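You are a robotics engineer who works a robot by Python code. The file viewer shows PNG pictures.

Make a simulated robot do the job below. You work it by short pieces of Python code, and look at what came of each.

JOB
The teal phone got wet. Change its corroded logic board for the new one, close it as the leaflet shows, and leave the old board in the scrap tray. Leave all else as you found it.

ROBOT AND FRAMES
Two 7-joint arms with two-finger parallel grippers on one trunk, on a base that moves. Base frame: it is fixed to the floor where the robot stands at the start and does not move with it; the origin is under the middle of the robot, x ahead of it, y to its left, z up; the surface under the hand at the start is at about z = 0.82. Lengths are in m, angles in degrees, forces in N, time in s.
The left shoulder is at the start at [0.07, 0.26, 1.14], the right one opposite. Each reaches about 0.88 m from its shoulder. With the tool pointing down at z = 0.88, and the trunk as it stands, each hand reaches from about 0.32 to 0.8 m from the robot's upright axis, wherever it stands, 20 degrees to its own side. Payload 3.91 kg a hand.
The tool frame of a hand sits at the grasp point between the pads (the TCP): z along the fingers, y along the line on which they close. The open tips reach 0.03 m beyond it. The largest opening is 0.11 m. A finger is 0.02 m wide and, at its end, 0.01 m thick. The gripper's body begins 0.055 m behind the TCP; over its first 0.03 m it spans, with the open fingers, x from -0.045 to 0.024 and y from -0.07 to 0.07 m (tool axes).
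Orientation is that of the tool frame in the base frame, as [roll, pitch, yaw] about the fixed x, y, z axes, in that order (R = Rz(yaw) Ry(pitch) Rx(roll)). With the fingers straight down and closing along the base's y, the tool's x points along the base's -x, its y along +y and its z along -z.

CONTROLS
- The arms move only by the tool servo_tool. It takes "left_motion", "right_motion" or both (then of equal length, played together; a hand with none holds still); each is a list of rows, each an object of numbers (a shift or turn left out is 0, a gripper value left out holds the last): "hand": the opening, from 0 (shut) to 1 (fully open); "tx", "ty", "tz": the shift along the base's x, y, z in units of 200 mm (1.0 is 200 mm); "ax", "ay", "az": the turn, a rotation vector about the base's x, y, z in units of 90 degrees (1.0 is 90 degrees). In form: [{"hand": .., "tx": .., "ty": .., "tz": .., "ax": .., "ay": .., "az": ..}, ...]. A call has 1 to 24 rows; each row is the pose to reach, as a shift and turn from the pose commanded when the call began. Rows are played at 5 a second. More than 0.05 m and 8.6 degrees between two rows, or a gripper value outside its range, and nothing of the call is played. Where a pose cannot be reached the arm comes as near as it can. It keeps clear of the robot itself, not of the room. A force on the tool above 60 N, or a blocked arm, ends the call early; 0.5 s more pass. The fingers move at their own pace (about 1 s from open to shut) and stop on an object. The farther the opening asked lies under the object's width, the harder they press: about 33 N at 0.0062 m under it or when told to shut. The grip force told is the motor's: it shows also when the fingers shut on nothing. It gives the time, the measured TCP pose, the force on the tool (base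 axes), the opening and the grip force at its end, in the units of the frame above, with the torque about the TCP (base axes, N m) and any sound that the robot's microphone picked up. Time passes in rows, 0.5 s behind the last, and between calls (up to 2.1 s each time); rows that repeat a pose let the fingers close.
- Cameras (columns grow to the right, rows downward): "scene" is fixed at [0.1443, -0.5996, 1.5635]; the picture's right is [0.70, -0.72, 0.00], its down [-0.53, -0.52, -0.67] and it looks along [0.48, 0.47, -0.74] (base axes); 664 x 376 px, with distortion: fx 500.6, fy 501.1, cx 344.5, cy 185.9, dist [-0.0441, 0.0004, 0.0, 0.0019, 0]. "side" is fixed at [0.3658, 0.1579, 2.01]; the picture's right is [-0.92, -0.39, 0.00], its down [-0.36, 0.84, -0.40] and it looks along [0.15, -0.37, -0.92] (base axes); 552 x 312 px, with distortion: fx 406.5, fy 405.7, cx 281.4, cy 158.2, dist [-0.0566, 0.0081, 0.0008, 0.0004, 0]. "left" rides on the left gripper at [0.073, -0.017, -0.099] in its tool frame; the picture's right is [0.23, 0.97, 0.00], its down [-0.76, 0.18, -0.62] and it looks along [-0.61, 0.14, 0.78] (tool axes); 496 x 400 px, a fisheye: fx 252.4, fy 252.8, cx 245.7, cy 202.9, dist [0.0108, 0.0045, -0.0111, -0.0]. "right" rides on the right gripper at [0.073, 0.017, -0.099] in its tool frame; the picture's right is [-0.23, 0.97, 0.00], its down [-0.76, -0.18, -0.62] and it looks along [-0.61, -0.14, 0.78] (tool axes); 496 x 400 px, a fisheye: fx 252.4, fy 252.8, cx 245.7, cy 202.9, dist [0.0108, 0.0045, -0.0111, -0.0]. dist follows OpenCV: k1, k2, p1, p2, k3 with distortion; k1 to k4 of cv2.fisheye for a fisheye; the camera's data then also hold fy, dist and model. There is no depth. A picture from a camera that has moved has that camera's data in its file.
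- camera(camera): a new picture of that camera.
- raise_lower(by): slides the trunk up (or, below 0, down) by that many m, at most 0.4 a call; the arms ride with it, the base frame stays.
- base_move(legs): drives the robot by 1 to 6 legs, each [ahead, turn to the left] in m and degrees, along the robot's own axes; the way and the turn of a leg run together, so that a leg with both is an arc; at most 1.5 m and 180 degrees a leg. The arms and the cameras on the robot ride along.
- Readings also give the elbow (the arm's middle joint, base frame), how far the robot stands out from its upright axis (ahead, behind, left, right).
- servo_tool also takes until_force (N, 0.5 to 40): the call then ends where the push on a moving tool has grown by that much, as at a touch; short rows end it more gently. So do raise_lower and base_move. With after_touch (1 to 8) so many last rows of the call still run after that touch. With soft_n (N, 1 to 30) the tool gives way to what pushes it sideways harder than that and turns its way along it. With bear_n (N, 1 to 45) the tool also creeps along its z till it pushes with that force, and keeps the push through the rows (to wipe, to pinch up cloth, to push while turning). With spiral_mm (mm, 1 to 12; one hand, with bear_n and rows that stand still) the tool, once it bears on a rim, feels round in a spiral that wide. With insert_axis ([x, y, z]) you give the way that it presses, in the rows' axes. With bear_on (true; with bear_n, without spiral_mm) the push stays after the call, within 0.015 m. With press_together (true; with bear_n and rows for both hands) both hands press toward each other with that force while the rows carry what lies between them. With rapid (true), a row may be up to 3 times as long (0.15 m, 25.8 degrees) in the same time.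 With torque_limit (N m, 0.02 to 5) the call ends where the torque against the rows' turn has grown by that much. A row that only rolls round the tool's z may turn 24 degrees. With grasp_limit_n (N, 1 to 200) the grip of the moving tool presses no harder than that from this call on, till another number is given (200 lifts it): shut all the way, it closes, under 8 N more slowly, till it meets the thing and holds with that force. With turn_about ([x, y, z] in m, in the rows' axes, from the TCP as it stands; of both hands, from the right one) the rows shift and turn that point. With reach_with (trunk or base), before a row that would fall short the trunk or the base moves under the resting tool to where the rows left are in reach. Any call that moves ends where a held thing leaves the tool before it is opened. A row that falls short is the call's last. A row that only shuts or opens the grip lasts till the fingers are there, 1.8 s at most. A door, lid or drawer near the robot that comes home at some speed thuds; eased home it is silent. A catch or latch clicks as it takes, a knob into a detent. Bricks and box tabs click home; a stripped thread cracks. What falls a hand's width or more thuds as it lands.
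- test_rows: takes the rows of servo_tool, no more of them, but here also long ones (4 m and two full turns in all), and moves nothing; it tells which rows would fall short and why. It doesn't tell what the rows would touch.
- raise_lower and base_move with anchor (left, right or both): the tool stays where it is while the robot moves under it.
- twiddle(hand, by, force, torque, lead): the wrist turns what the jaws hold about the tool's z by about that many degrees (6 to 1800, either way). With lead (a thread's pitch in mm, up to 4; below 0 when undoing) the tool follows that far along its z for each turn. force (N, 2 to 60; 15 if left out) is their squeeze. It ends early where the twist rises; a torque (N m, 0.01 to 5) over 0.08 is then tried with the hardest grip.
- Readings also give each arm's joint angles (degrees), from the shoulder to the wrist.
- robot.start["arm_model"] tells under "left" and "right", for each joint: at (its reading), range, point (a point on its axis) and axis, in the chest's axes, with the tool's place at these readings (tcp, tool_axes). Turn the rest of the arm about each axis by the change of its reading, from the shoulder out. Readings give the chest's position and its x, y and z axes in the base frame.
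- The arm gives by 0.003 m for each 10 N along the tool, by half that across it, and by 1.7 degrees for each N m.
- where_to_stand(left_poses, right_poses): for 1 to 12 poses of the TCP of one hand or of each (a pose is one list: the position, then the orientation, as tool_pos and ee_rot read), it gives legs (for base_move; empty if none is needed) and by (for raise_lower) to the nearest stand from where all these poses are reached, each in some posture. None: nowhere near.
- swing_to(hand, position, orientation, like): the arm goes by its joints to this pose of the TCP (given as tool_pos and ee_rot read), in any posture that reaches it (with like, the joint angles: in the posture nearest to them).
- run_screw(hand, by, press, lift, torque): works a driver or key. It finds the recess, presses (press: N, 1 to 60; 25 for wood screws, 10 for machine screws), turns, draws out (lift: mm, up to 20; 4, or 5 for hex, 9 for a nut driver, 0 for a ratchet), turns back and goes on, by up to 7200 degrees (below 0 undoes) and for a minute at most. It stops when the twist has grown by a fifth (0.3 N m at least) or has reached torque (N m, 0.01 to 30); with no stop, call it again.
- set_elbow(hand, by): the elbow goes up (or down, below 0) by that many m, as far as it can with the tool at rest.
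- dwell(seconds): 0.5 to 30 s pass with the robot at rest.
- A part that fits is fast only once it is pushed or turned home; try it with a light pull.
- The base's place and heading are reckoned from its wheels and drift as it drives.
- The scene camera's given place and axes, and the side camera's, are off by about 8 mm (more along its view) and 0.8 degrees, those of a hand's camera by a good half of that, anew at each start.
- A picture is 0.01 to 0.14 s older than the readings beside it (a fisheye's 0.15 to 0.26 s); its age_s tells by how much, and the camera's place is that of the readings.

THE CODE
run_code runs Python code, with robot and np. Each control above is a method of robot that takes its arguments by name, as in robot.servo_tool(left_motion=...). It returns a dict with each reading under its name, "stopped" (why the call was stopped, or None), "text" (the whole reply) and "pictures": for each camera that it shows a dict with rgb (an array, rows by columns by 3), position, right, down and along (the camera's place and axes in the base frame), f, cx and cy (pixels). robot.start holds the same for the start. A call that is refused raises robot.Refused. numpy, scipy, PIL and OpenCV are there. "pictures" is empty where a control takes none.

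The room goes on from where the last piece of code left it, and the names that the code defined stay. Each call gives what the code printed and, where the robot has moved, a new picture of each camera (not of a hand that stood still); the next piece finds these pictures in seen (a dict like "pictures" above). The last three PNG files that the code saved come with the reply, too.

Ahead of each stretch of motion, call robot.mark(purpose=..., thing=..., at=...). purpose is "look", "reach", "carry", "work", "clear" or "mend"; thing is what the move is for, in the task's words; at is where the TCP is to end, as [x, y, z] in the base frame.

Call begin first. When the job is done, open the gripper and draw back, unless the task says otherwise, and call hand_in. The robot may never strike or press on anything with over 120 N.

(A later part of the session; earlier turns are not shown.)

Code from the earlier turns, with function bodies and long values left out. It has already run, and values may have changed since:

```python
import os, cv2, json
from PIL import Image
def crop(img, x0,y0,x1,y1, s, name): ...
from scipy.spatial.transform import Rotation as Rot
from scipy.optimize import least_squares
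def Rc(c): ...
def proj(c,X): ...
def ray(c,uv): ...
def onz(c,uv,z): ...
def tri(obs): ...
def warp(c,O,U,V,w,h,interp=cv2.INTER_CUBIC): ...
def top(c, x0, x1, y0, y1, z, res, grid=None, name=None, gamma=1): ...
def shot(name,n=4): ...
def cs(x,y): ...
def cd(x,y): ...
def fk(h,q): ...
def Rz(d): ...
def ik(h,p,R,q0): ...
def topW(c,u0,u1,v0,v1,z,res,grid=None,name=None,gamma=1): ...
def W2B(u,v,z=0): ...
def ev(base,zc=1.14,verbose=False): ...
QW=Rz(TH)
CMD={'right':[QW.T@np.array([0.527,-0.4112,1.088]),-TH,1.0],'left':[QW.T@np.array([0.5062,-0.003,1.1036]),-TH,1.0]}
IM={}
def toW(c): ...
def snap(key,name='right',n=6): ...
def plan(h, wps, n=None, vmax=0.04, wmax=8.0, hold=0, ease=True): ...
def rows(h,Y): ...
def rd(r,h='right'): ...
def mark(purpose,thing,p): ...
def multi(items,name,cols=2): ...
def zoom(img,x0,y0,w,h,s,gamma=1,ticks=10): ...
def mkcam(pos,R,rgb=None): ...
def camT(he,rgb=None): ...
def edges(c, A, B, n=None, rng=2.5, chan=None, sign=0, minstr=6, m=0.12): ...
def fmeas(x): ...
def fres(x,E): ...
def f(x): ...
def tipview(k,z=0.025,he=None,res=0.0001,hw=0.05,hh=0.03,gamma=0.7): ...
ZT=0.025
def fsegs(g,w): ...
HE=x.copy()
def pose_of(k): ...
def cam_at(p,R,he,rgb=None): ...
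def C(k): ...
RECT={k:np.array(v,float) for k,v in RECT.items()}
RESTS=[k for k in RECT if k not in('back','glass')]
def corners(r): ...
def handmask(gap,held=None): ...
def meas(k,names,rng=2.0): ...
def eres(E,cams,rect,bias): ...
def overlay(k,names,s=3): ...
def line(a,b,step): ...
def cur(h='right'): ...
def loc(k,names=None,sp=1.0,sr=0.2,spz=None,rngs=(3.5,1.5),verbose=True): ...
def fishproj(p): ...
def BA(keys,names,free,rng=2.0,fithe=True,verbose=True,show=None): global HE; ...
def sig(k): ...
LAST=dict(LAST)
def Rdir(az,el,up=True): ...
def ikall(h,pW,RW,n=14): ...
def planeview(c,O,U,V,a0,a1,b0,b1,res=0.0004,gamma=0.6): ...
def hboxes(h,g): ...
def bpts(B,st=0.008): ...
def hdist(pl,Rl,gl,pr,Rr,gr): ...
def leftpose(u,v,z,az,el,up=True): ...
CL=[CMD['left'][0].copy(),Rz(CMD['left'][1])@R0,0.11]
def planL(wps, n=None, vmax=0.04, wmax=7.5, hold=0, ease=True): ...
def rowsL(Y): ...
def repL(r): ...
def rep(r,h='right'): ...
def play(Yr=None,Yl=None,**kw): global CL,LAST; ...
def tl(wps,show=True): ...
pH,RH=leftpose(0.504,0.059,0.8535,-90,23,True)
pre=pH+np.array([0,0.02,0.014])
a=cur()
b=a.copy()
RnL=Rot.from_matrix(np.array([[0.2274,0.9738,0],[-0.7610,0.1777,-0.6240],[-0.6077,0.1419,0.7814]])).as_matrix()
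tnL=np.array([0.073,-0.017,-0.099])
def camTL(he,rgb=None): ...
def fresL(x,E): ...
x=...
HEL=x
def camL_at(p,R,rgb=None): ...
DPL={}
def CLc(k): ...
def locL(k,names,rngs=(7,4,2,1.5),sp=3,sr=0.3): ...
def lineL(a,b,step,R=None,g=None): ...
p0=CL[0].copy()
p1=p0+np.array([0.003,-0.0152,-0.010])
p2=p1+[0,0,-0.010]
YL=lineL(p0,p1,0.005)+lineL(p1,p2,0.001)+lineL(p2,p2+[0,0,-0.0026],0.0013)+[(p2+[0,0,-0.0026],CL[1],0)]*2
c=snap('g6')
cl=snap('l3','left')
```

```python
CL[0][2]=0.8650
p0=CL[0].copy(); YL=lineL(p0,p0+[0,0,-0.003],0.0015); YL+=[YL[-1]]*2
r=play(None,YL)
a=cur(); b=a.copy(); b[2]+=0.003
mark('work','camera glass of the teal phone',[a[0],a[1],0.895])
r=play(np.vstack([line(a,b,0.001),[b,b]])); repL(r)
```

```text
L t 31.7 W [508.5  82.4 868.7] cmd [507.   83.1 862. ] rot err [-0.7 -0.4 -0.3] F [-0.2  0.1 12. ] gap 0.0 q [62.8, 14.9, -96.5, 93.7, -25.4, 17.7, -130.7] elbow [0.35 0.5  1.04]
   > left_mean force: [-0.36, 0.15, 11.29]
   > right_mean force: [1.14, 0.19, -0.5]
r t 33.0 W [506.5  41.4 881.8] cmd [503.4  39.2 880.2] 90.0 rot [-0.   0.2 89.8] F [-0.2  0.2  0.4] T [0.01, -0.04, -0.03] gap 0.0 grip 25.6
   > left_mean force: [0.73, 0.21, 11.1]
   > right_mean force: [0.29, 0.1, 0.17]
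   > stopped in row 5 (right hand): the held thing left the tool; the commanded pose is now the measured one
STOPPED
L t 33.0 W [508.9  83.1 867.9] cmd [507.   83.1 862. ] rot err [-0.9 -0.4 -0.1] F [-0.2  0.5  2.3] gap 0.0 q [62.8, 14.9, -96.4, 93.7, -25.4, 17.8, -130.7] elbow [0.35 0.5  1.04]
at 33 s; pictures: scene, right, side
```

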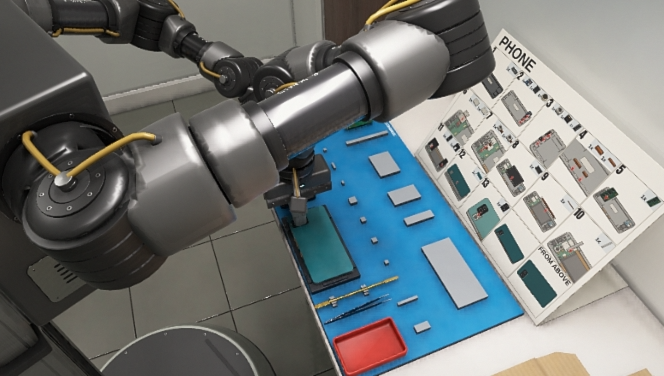

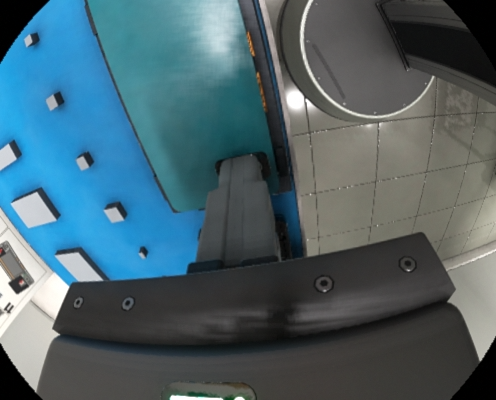

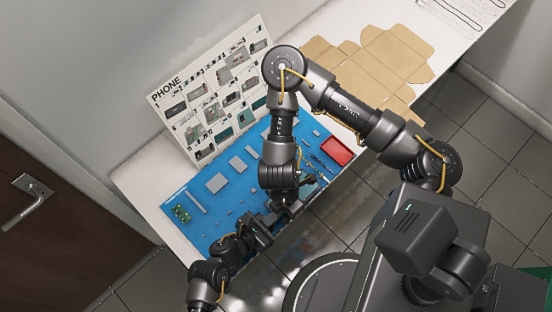

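```python
def ringfit(k,init,z=ZT):
    c=camT(HE,IM[k]['rgb']); out=[]
    g=IM[k]['rgb'].astype(np.float32).mean(2); th=np.linspace(0,2*np.pi,48,endpoint=False)
    for x0,y0,r0 in init:
        x,y,r_=x0,y0,r0
        for it in range(4):
            rr=r_+np.linspace(-1.3,1.3,27); X=np.stack([x+np.cos(th)[:,None]*rr,y+np.sin(th)[:,None]*rr,np.full((48,27),z*1000)],-1)/1000
            m=proj(c,X).astype(np.float32); v=cv2.remap(g,m[...,0],m[...,1],cv2.INTER_CUBIC); v=np.clip(v-v.min(1,keepdims=True),0,None)**2
            rm=(v*rr).sum(1)/v.sum(1); A=np.c_[np.cos(th),np.sin(th),np.ones(48)]; s=np.linalg.lstsq(A,rm,rcond=None)[0]; x+=s[0];y+=s[1];r_=s[2]
        out.append(np.round([x,y,r_],2))
    return out
for k in ['r3','glass_A','g3','g4','g5','g6']: print(k,ringfit(k,[(-0.6,-7.6,3.7),(-0.6,5.8,4.9)]))
CMD['right'][0][2]=0.8805
c=snap('g7'); IM['g7']['held']=(-0.05,0.01,-0.016,0.016); loc('g7',RESTS,spz=3)
cl=snap('l4','left')
multi([zoom(c['rgb'],130,100,230,190,3.5,0.7,0),zoom(cl['rgb'],130,60,230,190,3.5,0.7,0)],'a.png')
multi([zoom(IM['l3']['rgb'],195,130,105,55,14,0.6,0),zoom(IM['l2']['rgb'],195,130,105,55,14,0.6,0)],'b.png',1)
```

```text
r3 [array([-0.92, -8.  ,  3.36]), array([-0.94,  5.42,  4.58])]
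glass_A [array([-0.66, -7.58,  3.37]), array([-0.68,  5.8 ,  4.56])]
g3 [array([-0.76, -7.49,  3.39]), array([-0.81,  5.89,  4.58])]
g4 [array([-0.38, -7.52,  3.35]), array([-0.43,  5.83,  4.56])]
g5 [array([-0.49, -7.56,  3.35]), array([-0.45,  5.84,  4.54])]
g6 [array([-0.47, -7.57,  3.34]), array([-0.44,  5.84,  4.54])]
g7 d [ 0.74 -0.66  0.68 -0.02  0.14  0.07] sd [0.14 0.15 0.23 0.06 0.05 0.04] n 182 mad 0.04 tip [504.08  38.54 856.18]
at 33 s; pictures: a.png, b.png
```

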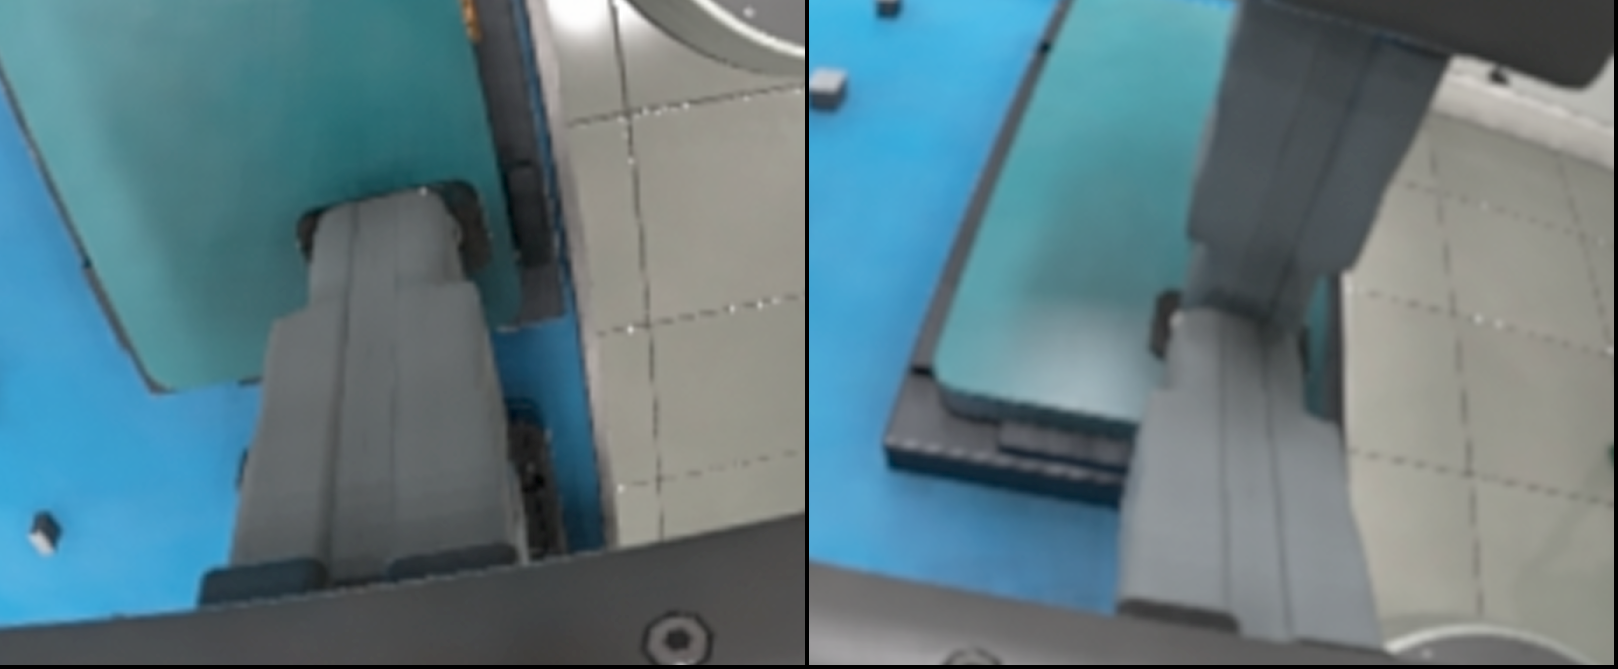

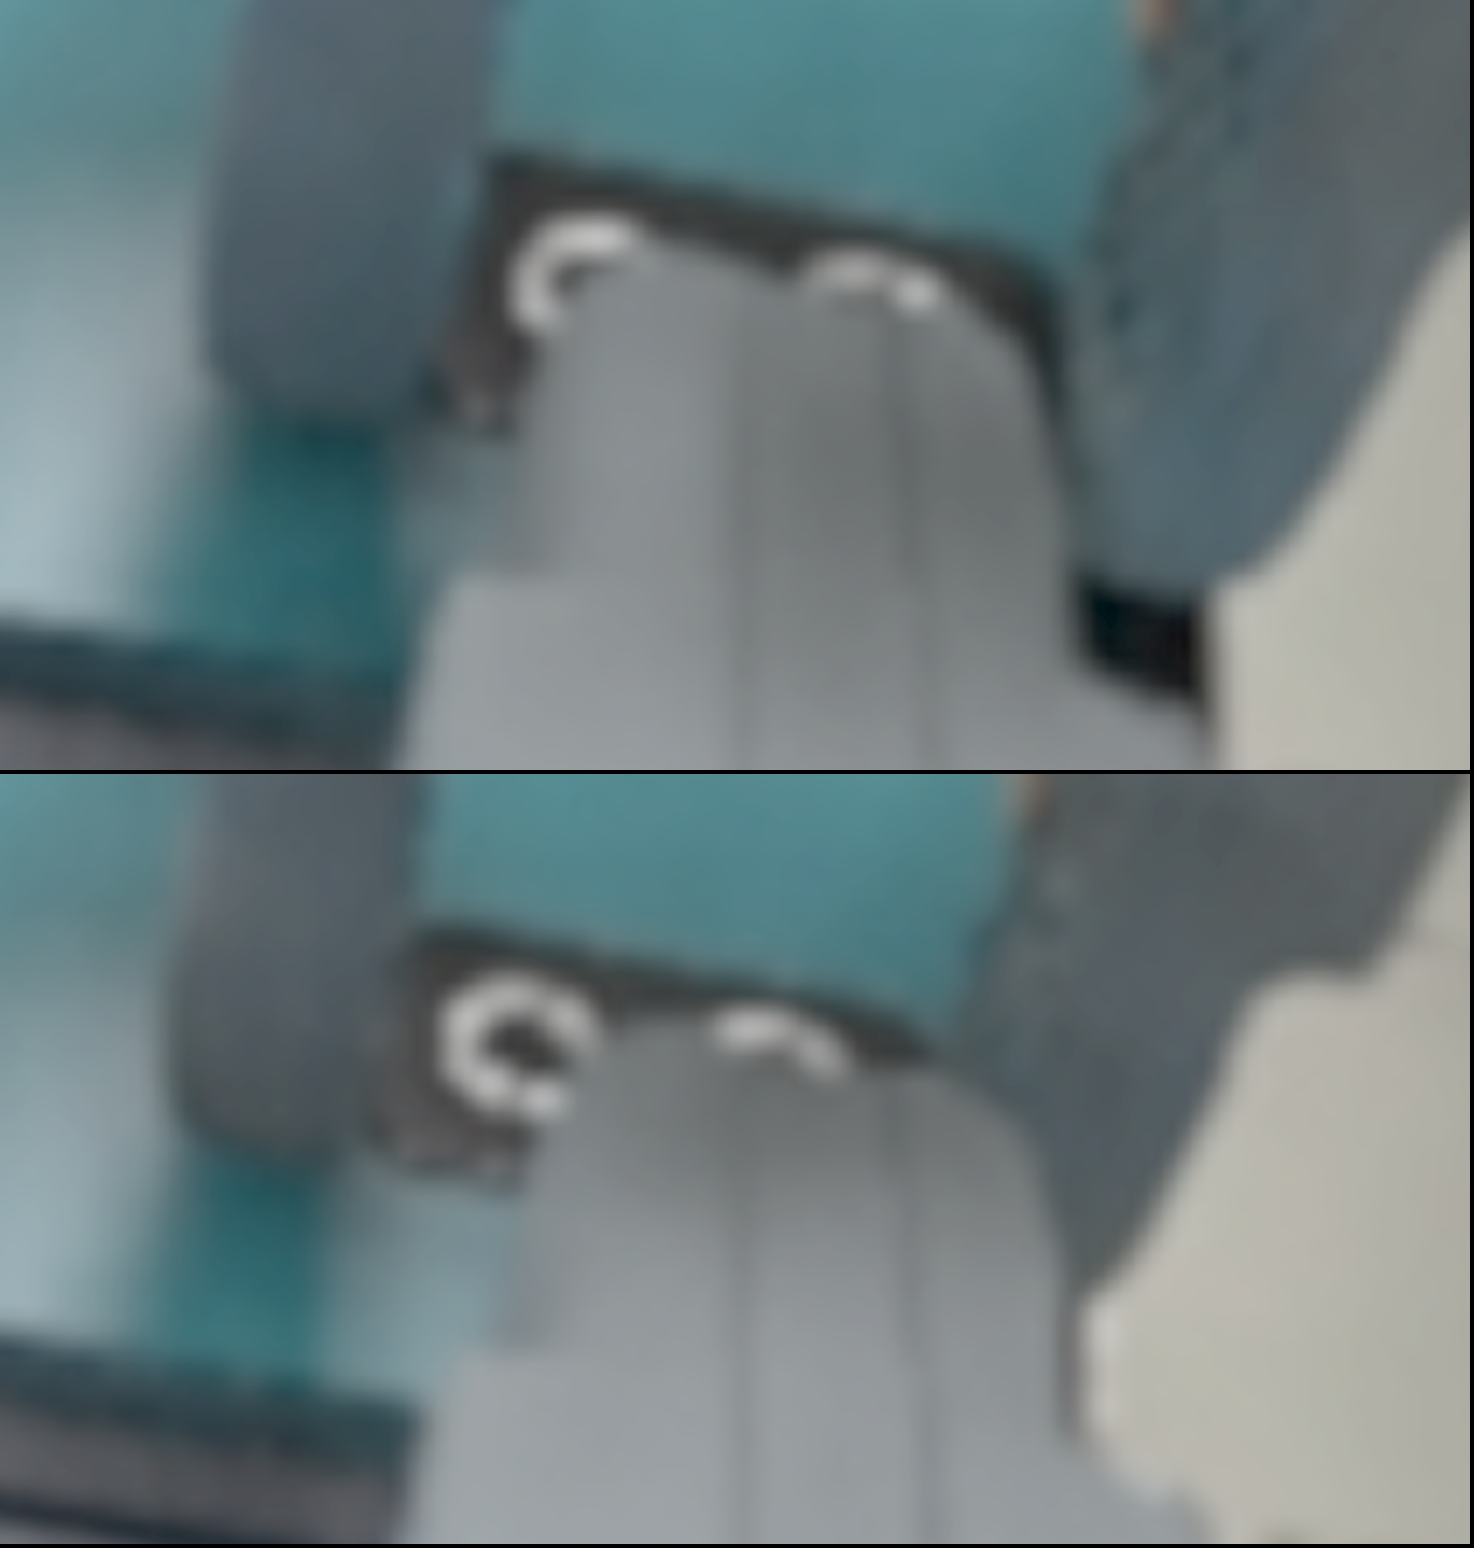

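```python
def syncL(r=None):
    global CL
    r=r or LAST
    CL=[QW.T@np.array(r['left_tool_pos'])-np.array([0.0006,-0.0001,-0.001]),QW.T@Rot.from_euler('xyz',r['left_ee_rot'],degrees=True).as_matrix(),CL[2]]
syncL()
CMD['right']=[np.array([0.5040,0.0388,0.8815]),90,0.0]
up=[0.5037,0.0388,0.8815,90,0.036]; dn=[0.5037,0.0388,0.8760,90,0.036]
mark('mend','camera glass of the teal phone',dn)
Yr=np.vstack([[up]*4,line(up,dn,0.002),[dn]*2])
p0=CL[0].copy(); YL=lineL(p0,p0+[0,0,-0.0045],0.001)
r=play(Yr,YL)
c=snap('g8'); IM['g8']['held']=(-0.05,0.01,-0.016,0.016); loc('g8',RESTS,spz=3); print(ringfit('g8',[(-0.6,-7.6,3.7),(-0.6,5.8,4.9)]))
Image.fromarray(tipview('g8',he=HE)).save('a.png')
```

```text
r t 35.1 W [505.4  40.5 878. ] cmd [503.7  38.8 876. ] 90.0 rot [-0.1  0.3 89.8] F [-1.8 -1.8  9.1] T [-0.04, -0.04, -0.02] gap 0.0357 grip 0.1
L t 35.1 W [507.4  83.2 867.6] cmd [508.3  83.2 864.4] rot err [-0.5 -0.3 -0.2] F [ 0.1  0.9 10.2] gap 0.0 q [62.4, 14.9, -96.4, 93.1, -25.0, 18.5, -131.4] elbow [0.35 0.5  1.04]
   > left_mean force: [0.01, 0.21, 10.44]
   > right_mean force: [-2.19, -1.02, 8.35]
g8 d [-0.88 -0.12  2.17 -0.04  0.04  0.03] sd [0.14 0.15 0.23 0.06 0.05 0.04] n 176 mad 0.04 tip [502.8   38.66 853.17]
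[array([-0.75, -8.5 ,  3.37]), array([-0.83,  4.91,  4.58])]
at 35 s; pictures: scene, right, side, a.png
```

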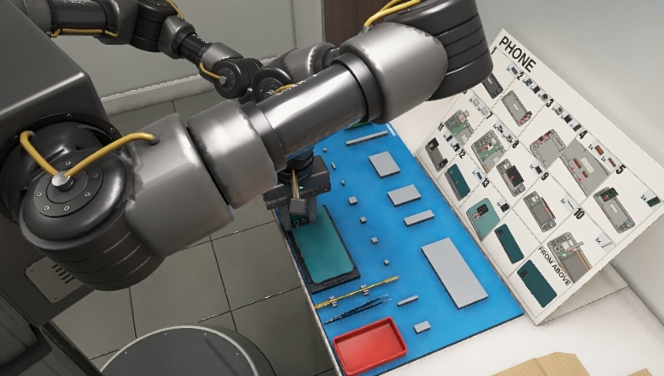

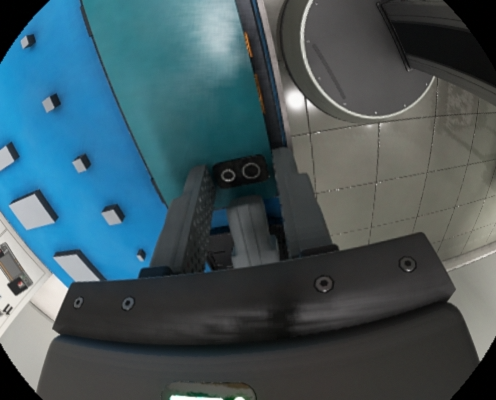

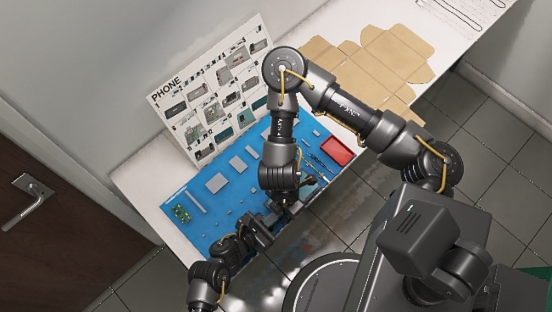

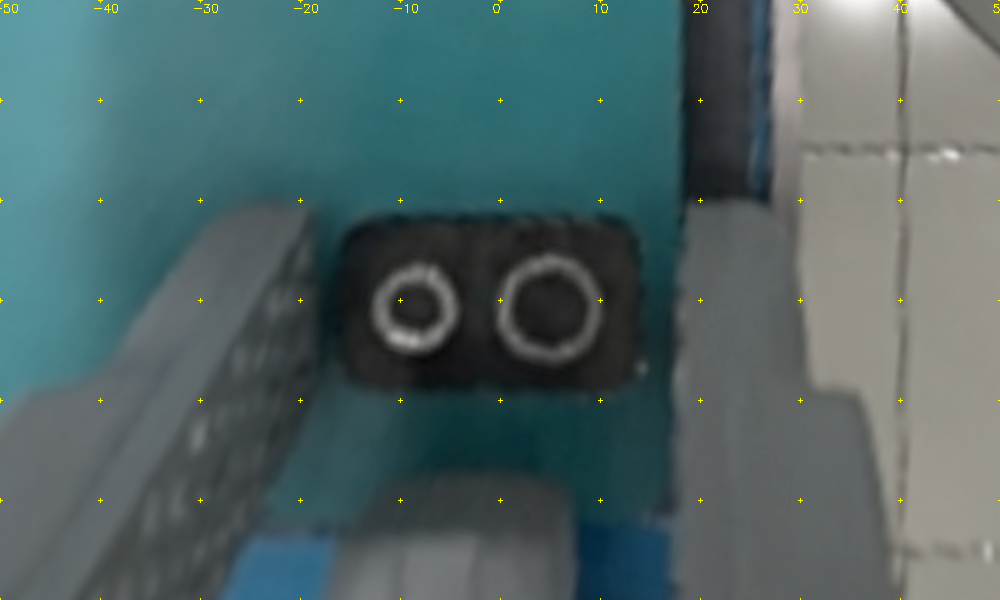

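```python
y=cur(); y[2]+=0.0012; y[0]+=0.0004; y[4]=0
mark('work','camera glass of the teal phone',[y[0],y[1],y[2]+0.008])
r=play(np.array([y]*5),grasp_limit_n=20)
c=snap('glass_A'); IM['glass_A']['held']=(-0.05,0.01,-0.016,0.016); loc('glass_A',RESTS,spz=3); print(ringfit('glass_A',[(-0.6,-7.6,3.7),(-0.6,5.8,4.9)]))
b=cur(); b[2]+=0.008
r=play(np.array([b,b])); repL(r)
c=snap('g9'); IM['g9']['held']=(-0.05,0.01,-0.016,0.016); loc('g9',RESTS,spz=3); print(ringfit('g9',[(-0.6,-7.6,3.7),(-0.6,5.8,4.9)]))
Image.fromarray(tipview('g9',he=HE)).save('a.png')
```

```text
r t 36.2 W [506.5  40.6 877.3] cmd [504.1  38.8 877.2] 90.0 rot [-0.3  0.4 89.8] F [ 1.8 -0.6  5.4] T [0.03, 0.01, -0.01] gap 0.0303 grip 17.3
   > left_mean force: [-0.03, 0.16, 11.08]
   > right_mean force: [1.2, -1.04, 6.07]
glass_A d [-0.61 -0.34  1.13 -0.03 -0.1   0.08] sd [0.14 0.15 0.22 0.06 0.05 0.04] n 178 mad 0.04 tip [503.53  38.44 853.33]
[array([-0.91, -7.6 ,  3.35]), array([-0.96,  5.79,  4.56])]
r t 37.2 W [506.5  42.2 883.4] cmd [504.1  38.8 885.2] 90.0 rot [-0.5  0.3 90. ] F [ 1.  -1.  -0.4] T [-0.01, -0.02, 0.01] gap 0.0098 grip 1.1
   > stopped in row 2 (right hand): the held thing left the tool; the commanded pose is now the measured one
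STOPPED
L t 37.2 W [508.8  81.6 868.5] cmd [508.3  83.2 864.4] rot err [-0.7 -0.2 -0.3] F [-1.5 -0.4  1.7] gap 0.0 q [62.4, 14.9, -96.3, 93.2, -25.0, 18.6, -131.3] elbow [0.36 0.5  1.04]
g9 d [ 0.49  0.36 -0.8   0.03 -0.1   0.09] sd [0.13 0.15 0.23 0.05 0.05 0.04] n 189 mad 0.04 tip [504.64  39.17 859.4 ]
[array([-0.97, -9.04,  3.68]), array([-0.86,  5.68,  2.61])]
at 37 s; pictures: scene, right, side, a.png
```

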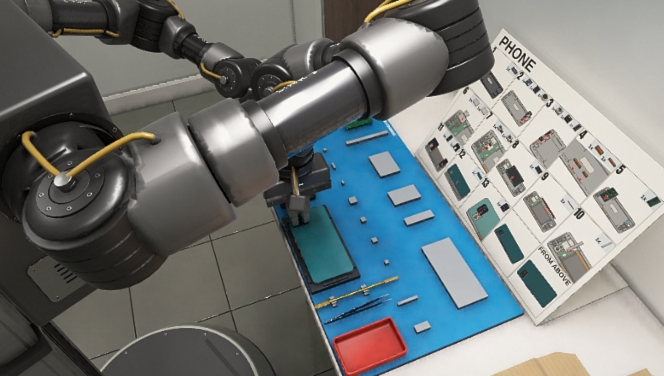

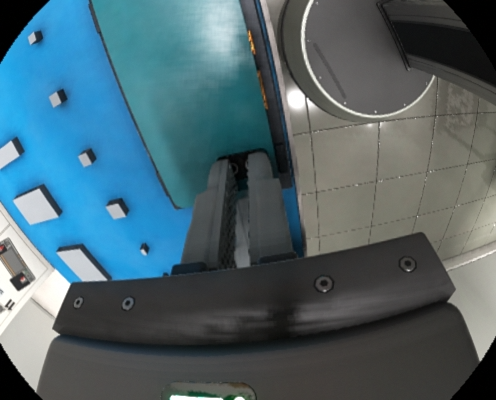

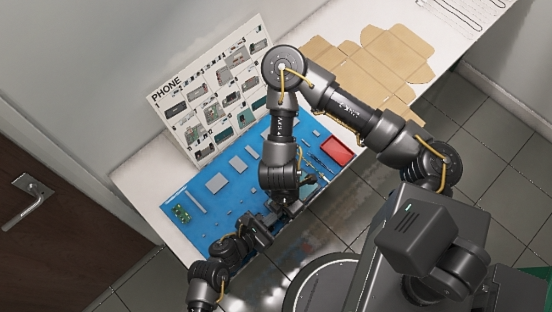

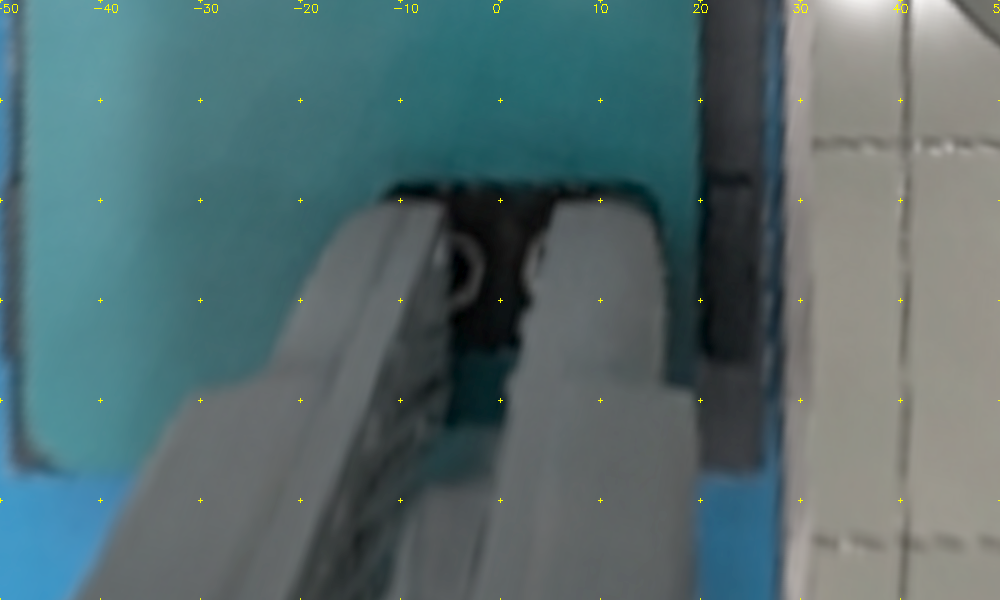

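```python
syncL()
CMD['right']=[np.array([0.5046,0.0392,0.8844]),90,0.01/0.11]
up=[0.5037,0.0388,0.8830,90,0.036]; dn=[0.5037,0.0388,0.8772,90,0.036]
mark('mend','camera glass of the teal phone',dn)
Yr=np.vstack([[up]*3,line(up,dn,0.002),[dn]*1])
p0=CL[0].copy(); YL=lineL(p0,p0+[0,0,-0.005],0.001)
r=play(Yr,YL)
y=cur(); y[4]=0
mark('work','camera glass of the teal phone',[y[0],y[1],y[2]+0.008])
r=play(np.array([y]*4),grasp_limit_n=200)
def chk(k):
    c=snap(k,n=4); IM[k]['held']=(-0.05,0.01,-0.016,0.016); loc(k,RESTS,spz=3); print(ringfit(k,[(-0.6,-7.6,3.4),(-0.6,5.8,4.6)]))
chk('e0')
for i in range(2):
    y=cur(); y[2]+=0.0012
    r=play(np.array([y]*3))
    if r['stopped']: break
    chk('e%d'%(i+1))
```

```text
r t 38.9 W [505.4  39.9 877.6] cmd [503.7  38.8 877.2] 90.0 rot [-0.2  0.1 89.7] F [-1.9 -0.9  3.6] T [-0.03, -0.04, -0.01] gap 0.0355 grip 0.3
L t 38.9 W [510.2  81.3 867.6] cmd [508.2  81.7 864.5] rot err [-0.5 -0.4  0.1] F [ 0.8 -0.3 11.2] gap 0.0 q [62.1, 14.8, -96.3, 92.6, -24.5, 19.1, -131.9] elbow [0.35 0.5  1.03]
r t 40.1 W [506.9  40.8 877. ] cmd [503.7  38.8 877.2] 90.0 rot [-0.2  0.2 89.7] F [ 0.5 -1.   5.4] T [-0.02, 0.05, -0.01] gap 0.0296 grip 32.9
   > left_mean force: [-0.18, 0.03, 10.83]
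   > right_mean force: [0.32, -0.88, 5.07]
e0 d [-0.23 -0.11  1.    0.05 -0.1  -0.  ] sd [0.14 0.15 0.22 0.06 0.05 0.04] n 177 mad 0.04 tip [503.51  38.71 853.2 ]
[array([-0.79, -7.57,  3.36]), array([-0.83,  5.81,  4.57])]
r t 40.8 W [506.8  40.7 877.1] cmd [503.7  38.8 878.4] 90.0 rot [-0.3  0.2 89.7] F [ 0.7 -0.   3.2] T [0.02, 0.02, 0.01] gap 0.0296 grip 33.1
   > left_mean force: [-0.3, -0.18, 11.12]
   > right_mean force: [1.43, -0.94, 2.78]
e1 d [-0.24 -0.1  -0.21  0.06 -0.11 -0.02] sd [0.14 0.15 0.22 0.06 0.05 0.04] n 177 mad 0.03 tip [503.5   38.73 853.19]
[array([-0.79, -7.58,  3.36]), array([-0.83,  5.8 ,  4.57])]
r t 41.5 W [506.8  40.8 877.1] cmd [503.7  38.8 879.6] 90.0 rot [-0.3  0.1 89.7] F [ 1.4 -1.2 -0.1] T [-0.03, -0.03, 0.0] gap 0.0296 grip 32.9
   > left_mean force: [-0.33, 0.26, 11.12]
   > right_mean force: [1.06, -0.66, -0.14]
e2 d [-0.3  -0.17 -1.27  0.08 -0.1   0.02] sd [0.14 0.15 0.22 0.06 0.05 0.04] n 178 mad 0.04 tip [503.45  38.67 853.33]
[array([-0.79, -7.58,  3.36]), array([-0.83,  5.8 ,  4.57])]
at 42 s; pictures: scene, right, side
```

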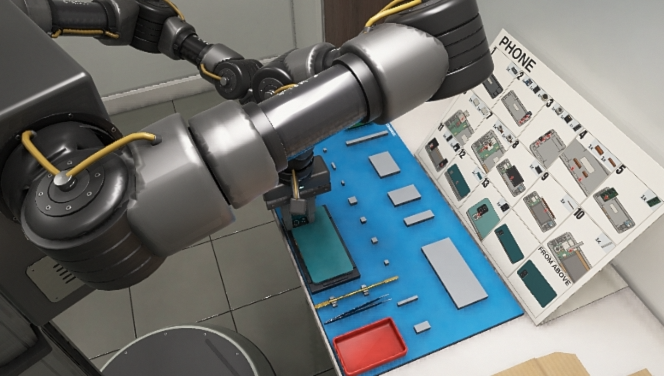

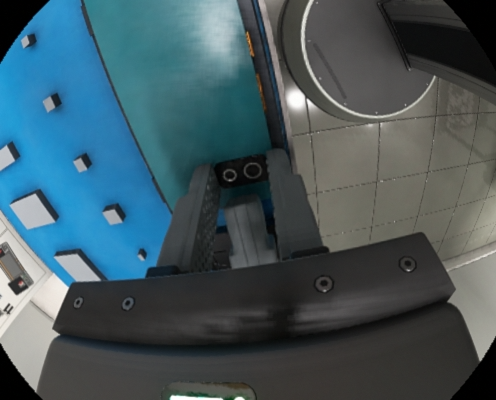

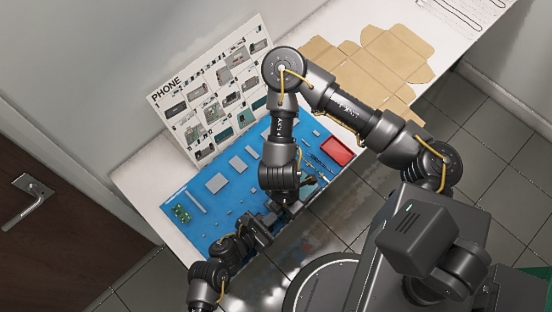

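```python
for i in range(3,11):
    y=cur(); y[2]+=0.0008
    r=play(np.array([y]*3))
    if r['stopped']: break
    k='e%d'%i; chk(k); x=ringfit(k,[(-0.6,-7.6,3.4),(-0.6,5.8,4.6)])
    if (x[0][0]+x[1][0])/2>-0.81+0.2 or 'click' in r['text']: break
```

```text
r t 42.2 W [505.8  40.4 877.9] cmd [503.7  38.8 880.4] 90.0 rot [-0.3  0.2 89.7] F [ 1.   0.2 -1.8] T [0.01, -0.03, 0.02] gap 0.0296 grip 33.0
   > left_mean force: [-0.09, 0.55, 11.28]
   > right_mean force: [1.38, -0.68, -1.87]
e3 d [-0.4  -0.26 -1.41  0.06 -0.11  0.03] sd [0.14 0.15 0.22 0.06 0.05 0.04] n 180 mad 0.04 tip [503.35  38.57 853.99]
[array([-0.51, -7.47,  3.33]), array([-0.54,  5.87,  4.52])]
at 42 s; pictures: scene, side
```

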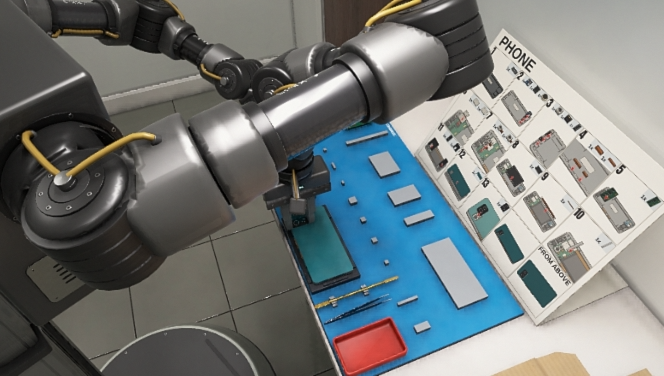

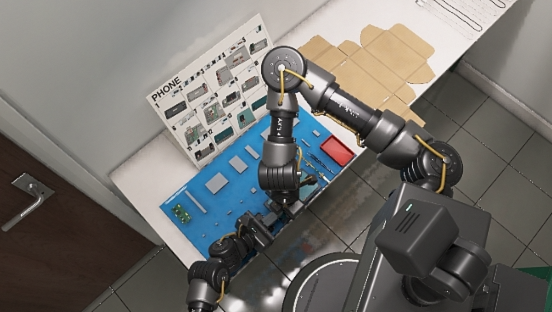

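```python
r=robot.dwell(seconds=0.8); LAST={k:v for k,v in r.items() if k!='pictures'}; rep(r); print([l for l in r['text'].split('\n') if 'mean' in l or 'stop' in l or 'sound' in l])
chk('e4')
```

```text
r t 43.0 W [505.7  40.5 877.9] cmd [503.7  38.8 880.4] 90.0 rot [-0.3  0.2 89.7] F [ 1.2 -0.  -2.1] T [-0.01, -0.08, -0.02] gap 0.0296 grip 32.5
['left_mean force: [-0.17, 0.09, 10.98]', 'right_mean force: [1.06, -0.32, -2.52]']
e4 d [-0.4  -0.26 -1.43  0.08 -0.11  0.04] sd [0.14 0.15 0.22 0.06 0.05 0.04] n 180 mad 0.04 tip [503.35  38.57 853.97]
[array([-0.5 , -7.46,  3.33]), array([-0.51,  5.88,  4.52])]
at 43 s; pictures: scene, side
```

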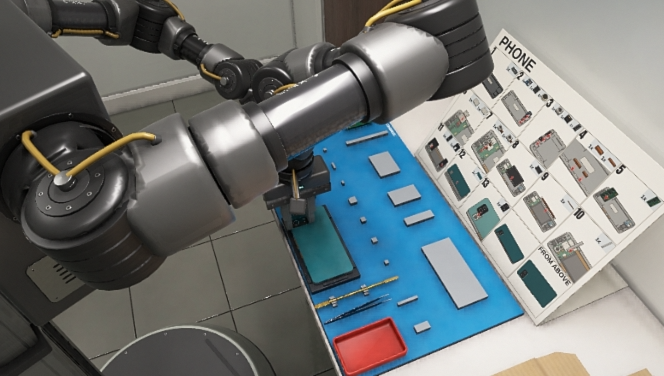

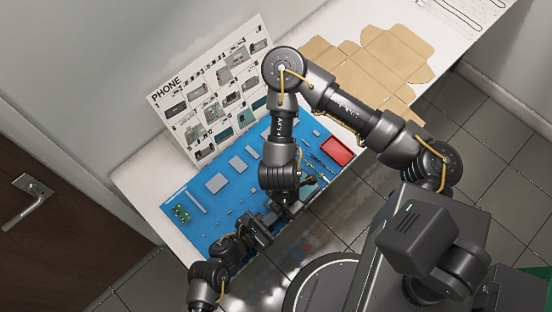

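```python
y=cur(); y[2]-=0.0008
r=play(np.array([y]*4)); chk('e5')
```

```text
r t 43.9 W [505.7  40.5 877.9] cmd [503.7  38.8 879.6] 90.0 rot [-0.3  0.2 89.7] F [ 2.5  0.5 -1.1] T [-0.03, -0.04, 0.01] gap 0.0296 grip 33.3
   > left_mean force: [-0.3, 0.04, 10.93]
   > right_mean force: [1.14, -0.66, -1.07]
e5 d [-0.49 -0.29 -0.62  0.09 -0.12  0.03] sd [0.14 0.15 0.22 0.06 0.05 0.04] n 180 mad 0.04 tip [503.27  38.55 853.98]
[array([-0.5 , -7.46,  3.33]), array([-0.51,  5.88,  4.52])]
at 44 s; pictures: scene, side
```

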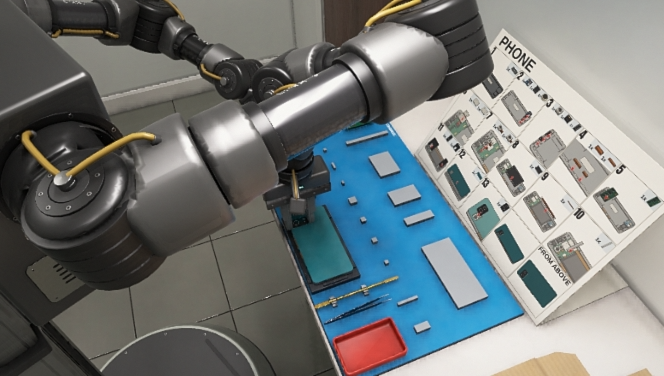

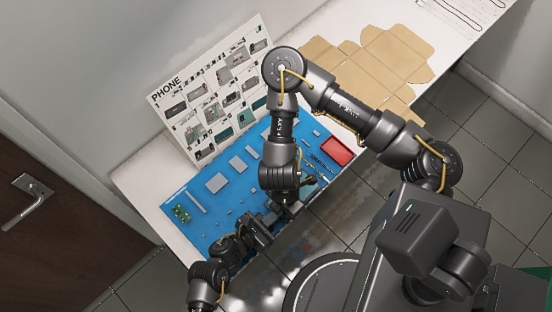

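```python
a=tipview('e2',he=HE,hw=0.035,hh=0.035,res=0.0001);b=tipview('e4',he=HE,hw=0.035,hh=0.035,res=0.0001)
d=np.clip(128+4*(b.astype(float)-a),0,255).astype(np.uint8)
multi([b,d],'a.png')
def lk(k1,k2,x0,x1,y0,y1,z=ZT,res=0.0002):
    A=[cv2.GaussianBlur(warp(camT(HE,IM[k]['rgb']),[x1/1000,y0/1000,z],[0,res,0],[-res,0,0],int((y1-y0)/1000/res),int((x1-x0)/1000/res)).astype(np.float32).mean(2),(0,0),1.5) for k in (k1,k2)]
    M=np.eye(2,3,dtype=np.float32); cc,M=cv2.findTransformECC(A[0],A[1],M,cv2.MOTION_TRANSLATION,(3,100,1e-6),None,1); return round(-M[1,2]*res*1000,2),round(M[0,2]*res*1000,2),round(cc,3)
for k in ('e1','e4'):
    print(k,'finger A',lk('e2',k,-2,14,-34,-21),'finger B',lk('e2',k,-14,14,24,35),'glass',lk('e2',k,-12,12,-13,12),'left tip',lk('e2',k,-30,-14,-22,8))
```

```text
e1 finger A (np.float32(0.02), np.float32(0.02), 0.993) finger B (np.float32(0.0), np.float32(0.04), 0.989) glass (np.float32(-0.0), np.float32(0.0), 0.999) left tip (np.float32(0.04), np.float32(0.16), 0.997)
e4 finger A (np.float32(-0.01), np.float32(0.03), 0.986) finger B (np.float32(0.23), np.float32(-0.05), 0.99) glass (np.float32(0.29), np.float32(0.14), 0.951) left tip (np.float32(0.41), np.float32(-0.05), 0.993)
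at 44 s; pictures: a.png
```

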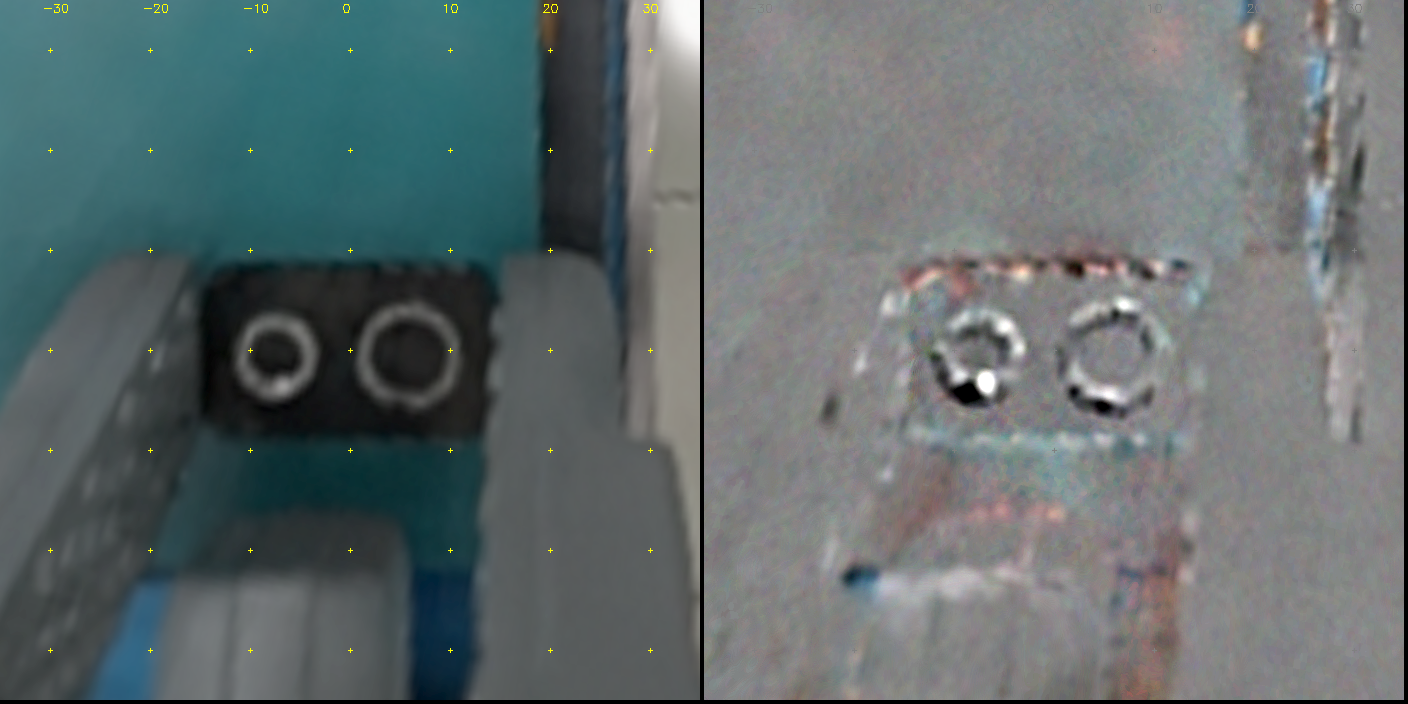

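```python
for i,dz in zip(range(6,16),[0.0012]+[0.0006]*9):
    y=cur(); y[2]+=dz
    r=play(np.array([y]*3))
    if r['stopped']: break
    k='e%d'%i; chk(k); x=ringfit(k,[(-0.6,-7.6,3.4),(-0.6,5.8,4.6)])
    if (x[0][0]+x[1][0])/2>-0.5+0.12 or 'click' in r['text']: break
```

```text
r t 45.1 W [504.6  40.  878.6] cmd [503.7  38.8 880.8] 90.0 rot [-0.1  0.2 89.7] F [-1.  0.  0.] T [-0.01, 0.01, 0.0] gap 0.0 grip 25.7
   > left_mean force: [0.06, 0.58, 10.67]
   > right_mean force: [-0.4, -0.54, 0.45]
   > stopped in row 3 (right hand): the held thing left the tool; the commanded pose is now the measured one
STOPPED
at 45 s; pictures: scene, right, side
```

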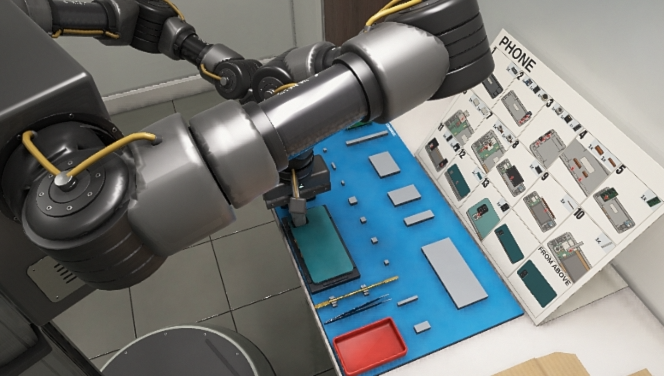

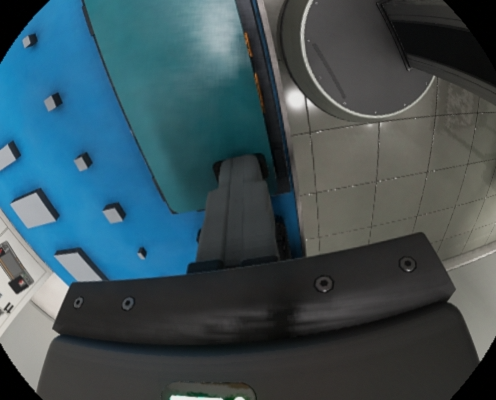

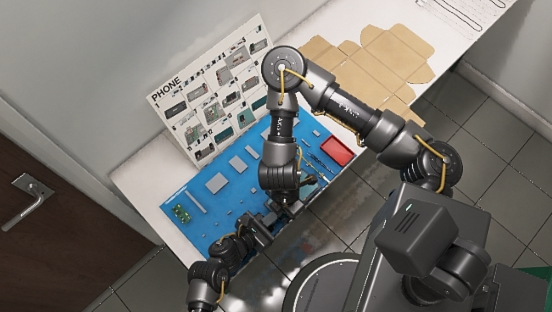

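```python
import matplotlib; matplotlib.use('Agg'); import matplotlib.pyplot as plt
cl=snap('l5','left',12); syncL(); IM['l5']['cmdL']=list(CL)
IM['l3']['cmdL']=[np.array([0.5063,0.0817,0.8697]),RH,0]
locL('l5',['R_cover','R_low','R_up','s4','s3','s2','s1'],rngs=(6,4,2,1.5,1.5))
def overlayc(c,names,s=3):
    im=np.ascontiguousarray(cv2.resize(c['rgb'],None,fx=s,fy=s,interpolation=cv2.INTER_CUBIC))
    for nm in names:
        cs_=corners(RECT[nm])
        for j in range(4):
            p=proj(c,cs_[j]+np.linspace(0,1,12)[:,None]*(cs_[(j+1)%4]-cs_[j])); p=p[p[:,0]>-900]
            if len(p)>1: cv2.polylines(im,[(((p+.5)*s-.5)*16).astype(np.int32)],False,(255,0,0),1,cv2.LINE_AA,4)
    return im
Image.fromarray(overlayc(CLc('l5'),list(RECT),4)[:960,:1400]).save('a.png')
fig,ax=plt.subplots(2,1,figsize=(12,9))
for a_,k in zip(ax,['l2','l5']):
    c=CLc(k); zs=np.arange(0.860,0.835,-0.0001)
    for (u0,u1),ls in (((0.527,0.541),'-'),((0.545,0.549),'--')):
        X=np.stack(np.broadcast_arrays(np.linspace(u0,u1,40)[None,:],0.0627,zs[:,None]),-1); m=proj(c,X).astype(np.float32)
        pr=cv2.remap(c['rgb'].astype(np.float32),m[...,0],m[...,1],cv2.INTER_CUBIC).mean(1)
        for j,col in enumerate('rgb'): a_.plot(zs*1000,pr[:,j],col+ls)
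        a_.plot(zs*1000,100*(pr[:,1]-pr[:,0])/pr[:,1],'k'+ls)
    a_.grid(); a_.set_xticks(np.arange(835,861,1))
plt.tight_layout(); plt.savefig('b.png')
```

```text
Traceback (most recent call last):
  File "code47", line 2, in <module>
    import matplotlib; matplotlib.use('Agg'); import matplotlib.pyplot as plt
    ^^^^^^^^^^^^^^^^^
ModuleNotFoundError: No module named 'matplotlib'
at 45 s; pictures: none, as the robot has not moved
```

```python
cl=snap('l5','left',12); syncL(); IM['l5']['cmdL']=list(CL)
locL('l5',['R_cover','R_low','R_up','s4','s3','s2','s1'],rngs=(6,4,2,1.5,1.5))
def overlayc(c,names,s=3):
    im=np.ascontiguousarray(cv2.resize(c['rgb'],None,fx=s,fy=s,interpolation=cv2.INTER_CUBIC))
    for nm in names:
        cs_=corners(RECT[nm])
        for j in range(4):
            p=proj(c,cs_[j]+np.linspace(0,1,12)[:,None]*(cs_[(j+1)%4]-cs_[j])); p=p[p[:,0]>-900]
            if len(p)>1: cv2.polylines(im,[(((p+.5)*s-.5)*16).astype(np.int32)],False,(255,0,0),1,cv2.LINE_AA,4)
    return im
Image.fromarray(overlayc(CLc('l5'),list(RECT),4)[:960,:1400]).save('a.png')
c=CLc('l5'); zs=np.arange(0.857,0.838,-0.0005); out=[]
for (u0,u1) in ((0.527,0.541),(0.545,0.549)):
    X=np.stack(np.broadcast_arrays(np.linspace(u0,u1,40)[None,:],0.0627,zs[:,None]),-1); m=proj(c,X).astype(np.float32)
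    out.append(cv2.remap(c['rgb'].astype(np.float32),m[...,0],m[...,1],cv2.INTER_CUBIC).mean(1))
for z,a,b in zip(zs,*out): print(round(z*1000,1),a.round(),b.round())
```

```text
l5 d [-2.63 -2.58  2.64  0.19  0.15 -0.01] sd [0.17 0.18 0.31 0.04 0.06 0.04] 264 0.15
857.0 [115. 145. 153.] [ 84. 139. 149.]
856.5 [116. 146. 154.] [ 85. 139. 150.]
856.0 [117. 146. 154.] [ 86. 139. 150.]
855.5 [118. 147. 155.] [ 86. 140. 151.]
855.0 [118. 147. 156.] [ 87. 140. 151.]
854.5 [119. 148. 156.] [ 87. 140. 151.]
854.0 [120. 148. 157.] [ 87. 141. 152.]
853.5 [121. 150. 158.] [ 88. 141. 152.]
853.0 [123. 151. 159.] [ 89. 142. 153.]
852.5 [125. 152. 161.] [ 90. 142. 153.]
852.0 [126. 152. 160.] [ 91. 141. 152.]
851.5 [124. 149. 157.] [ 90. 138. 148.]
851.0 [116. 141. 148.] [ 86. 130. 141.]
850.5 [103. 126. 133.] [ 77. 117. 127.]
850.0 [ 85. 106. 113.] [ 64. 100. 109.]
849.5 [65. 84. 90.] [49. 79. 88.]
849.0 [46. 63. 69.] [36. 61. 70.]
848.5 [32. 46. 53.] [27. 47. 56.]
848.0 [23. 36. 42.] [24. 40. 49.]
847.5 [20. 32. 38.] [25. 38. 47.]
847.0 [19. 30. 36.] [26. 38. 47.]
846.5 [19. 30. 35.] [27. 38. 46.]
846.0 [18. 29. 34.] [28. 38. 46.]
845.5 [17. 28. 33.] [27. 38. 45.]
845.0 [17. 27. 31.] [27. 37. 44.]
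844.5 [18. 26. 31.] [26. 36. 42.]
844.0 [19. 27. 31.] [25. 33. 39.]
843.5 [23. 29. 33.] [22. 30. 35.]
843.0 [27. 33. 37.] [19. 26. 31.]
842.5 [32. 37. 41.] [17. 23. 27.]
842.0 [38. 41. 45.] [18. 22. 26.]
841.5 [42. 45. 50.] [21. 25. 29.]
841.0 [46. 48. 53.] [28. 31. 34.]
840.5 [48. 51. 55.] [35. 38. 41.]
840.0 [49. 52. 57.] [42. 44. 48.]
839.5 [50. 53. 58.] [47. 49. 53.]
839.0 [51. 54. 59.] [51. 52. 56.]
838.5 [52. 55. 60.] [52. 54. 58.]
838.0 [52. 55. 61.] [53. 55. 60.]
at 45 s; pictures: a.png
```

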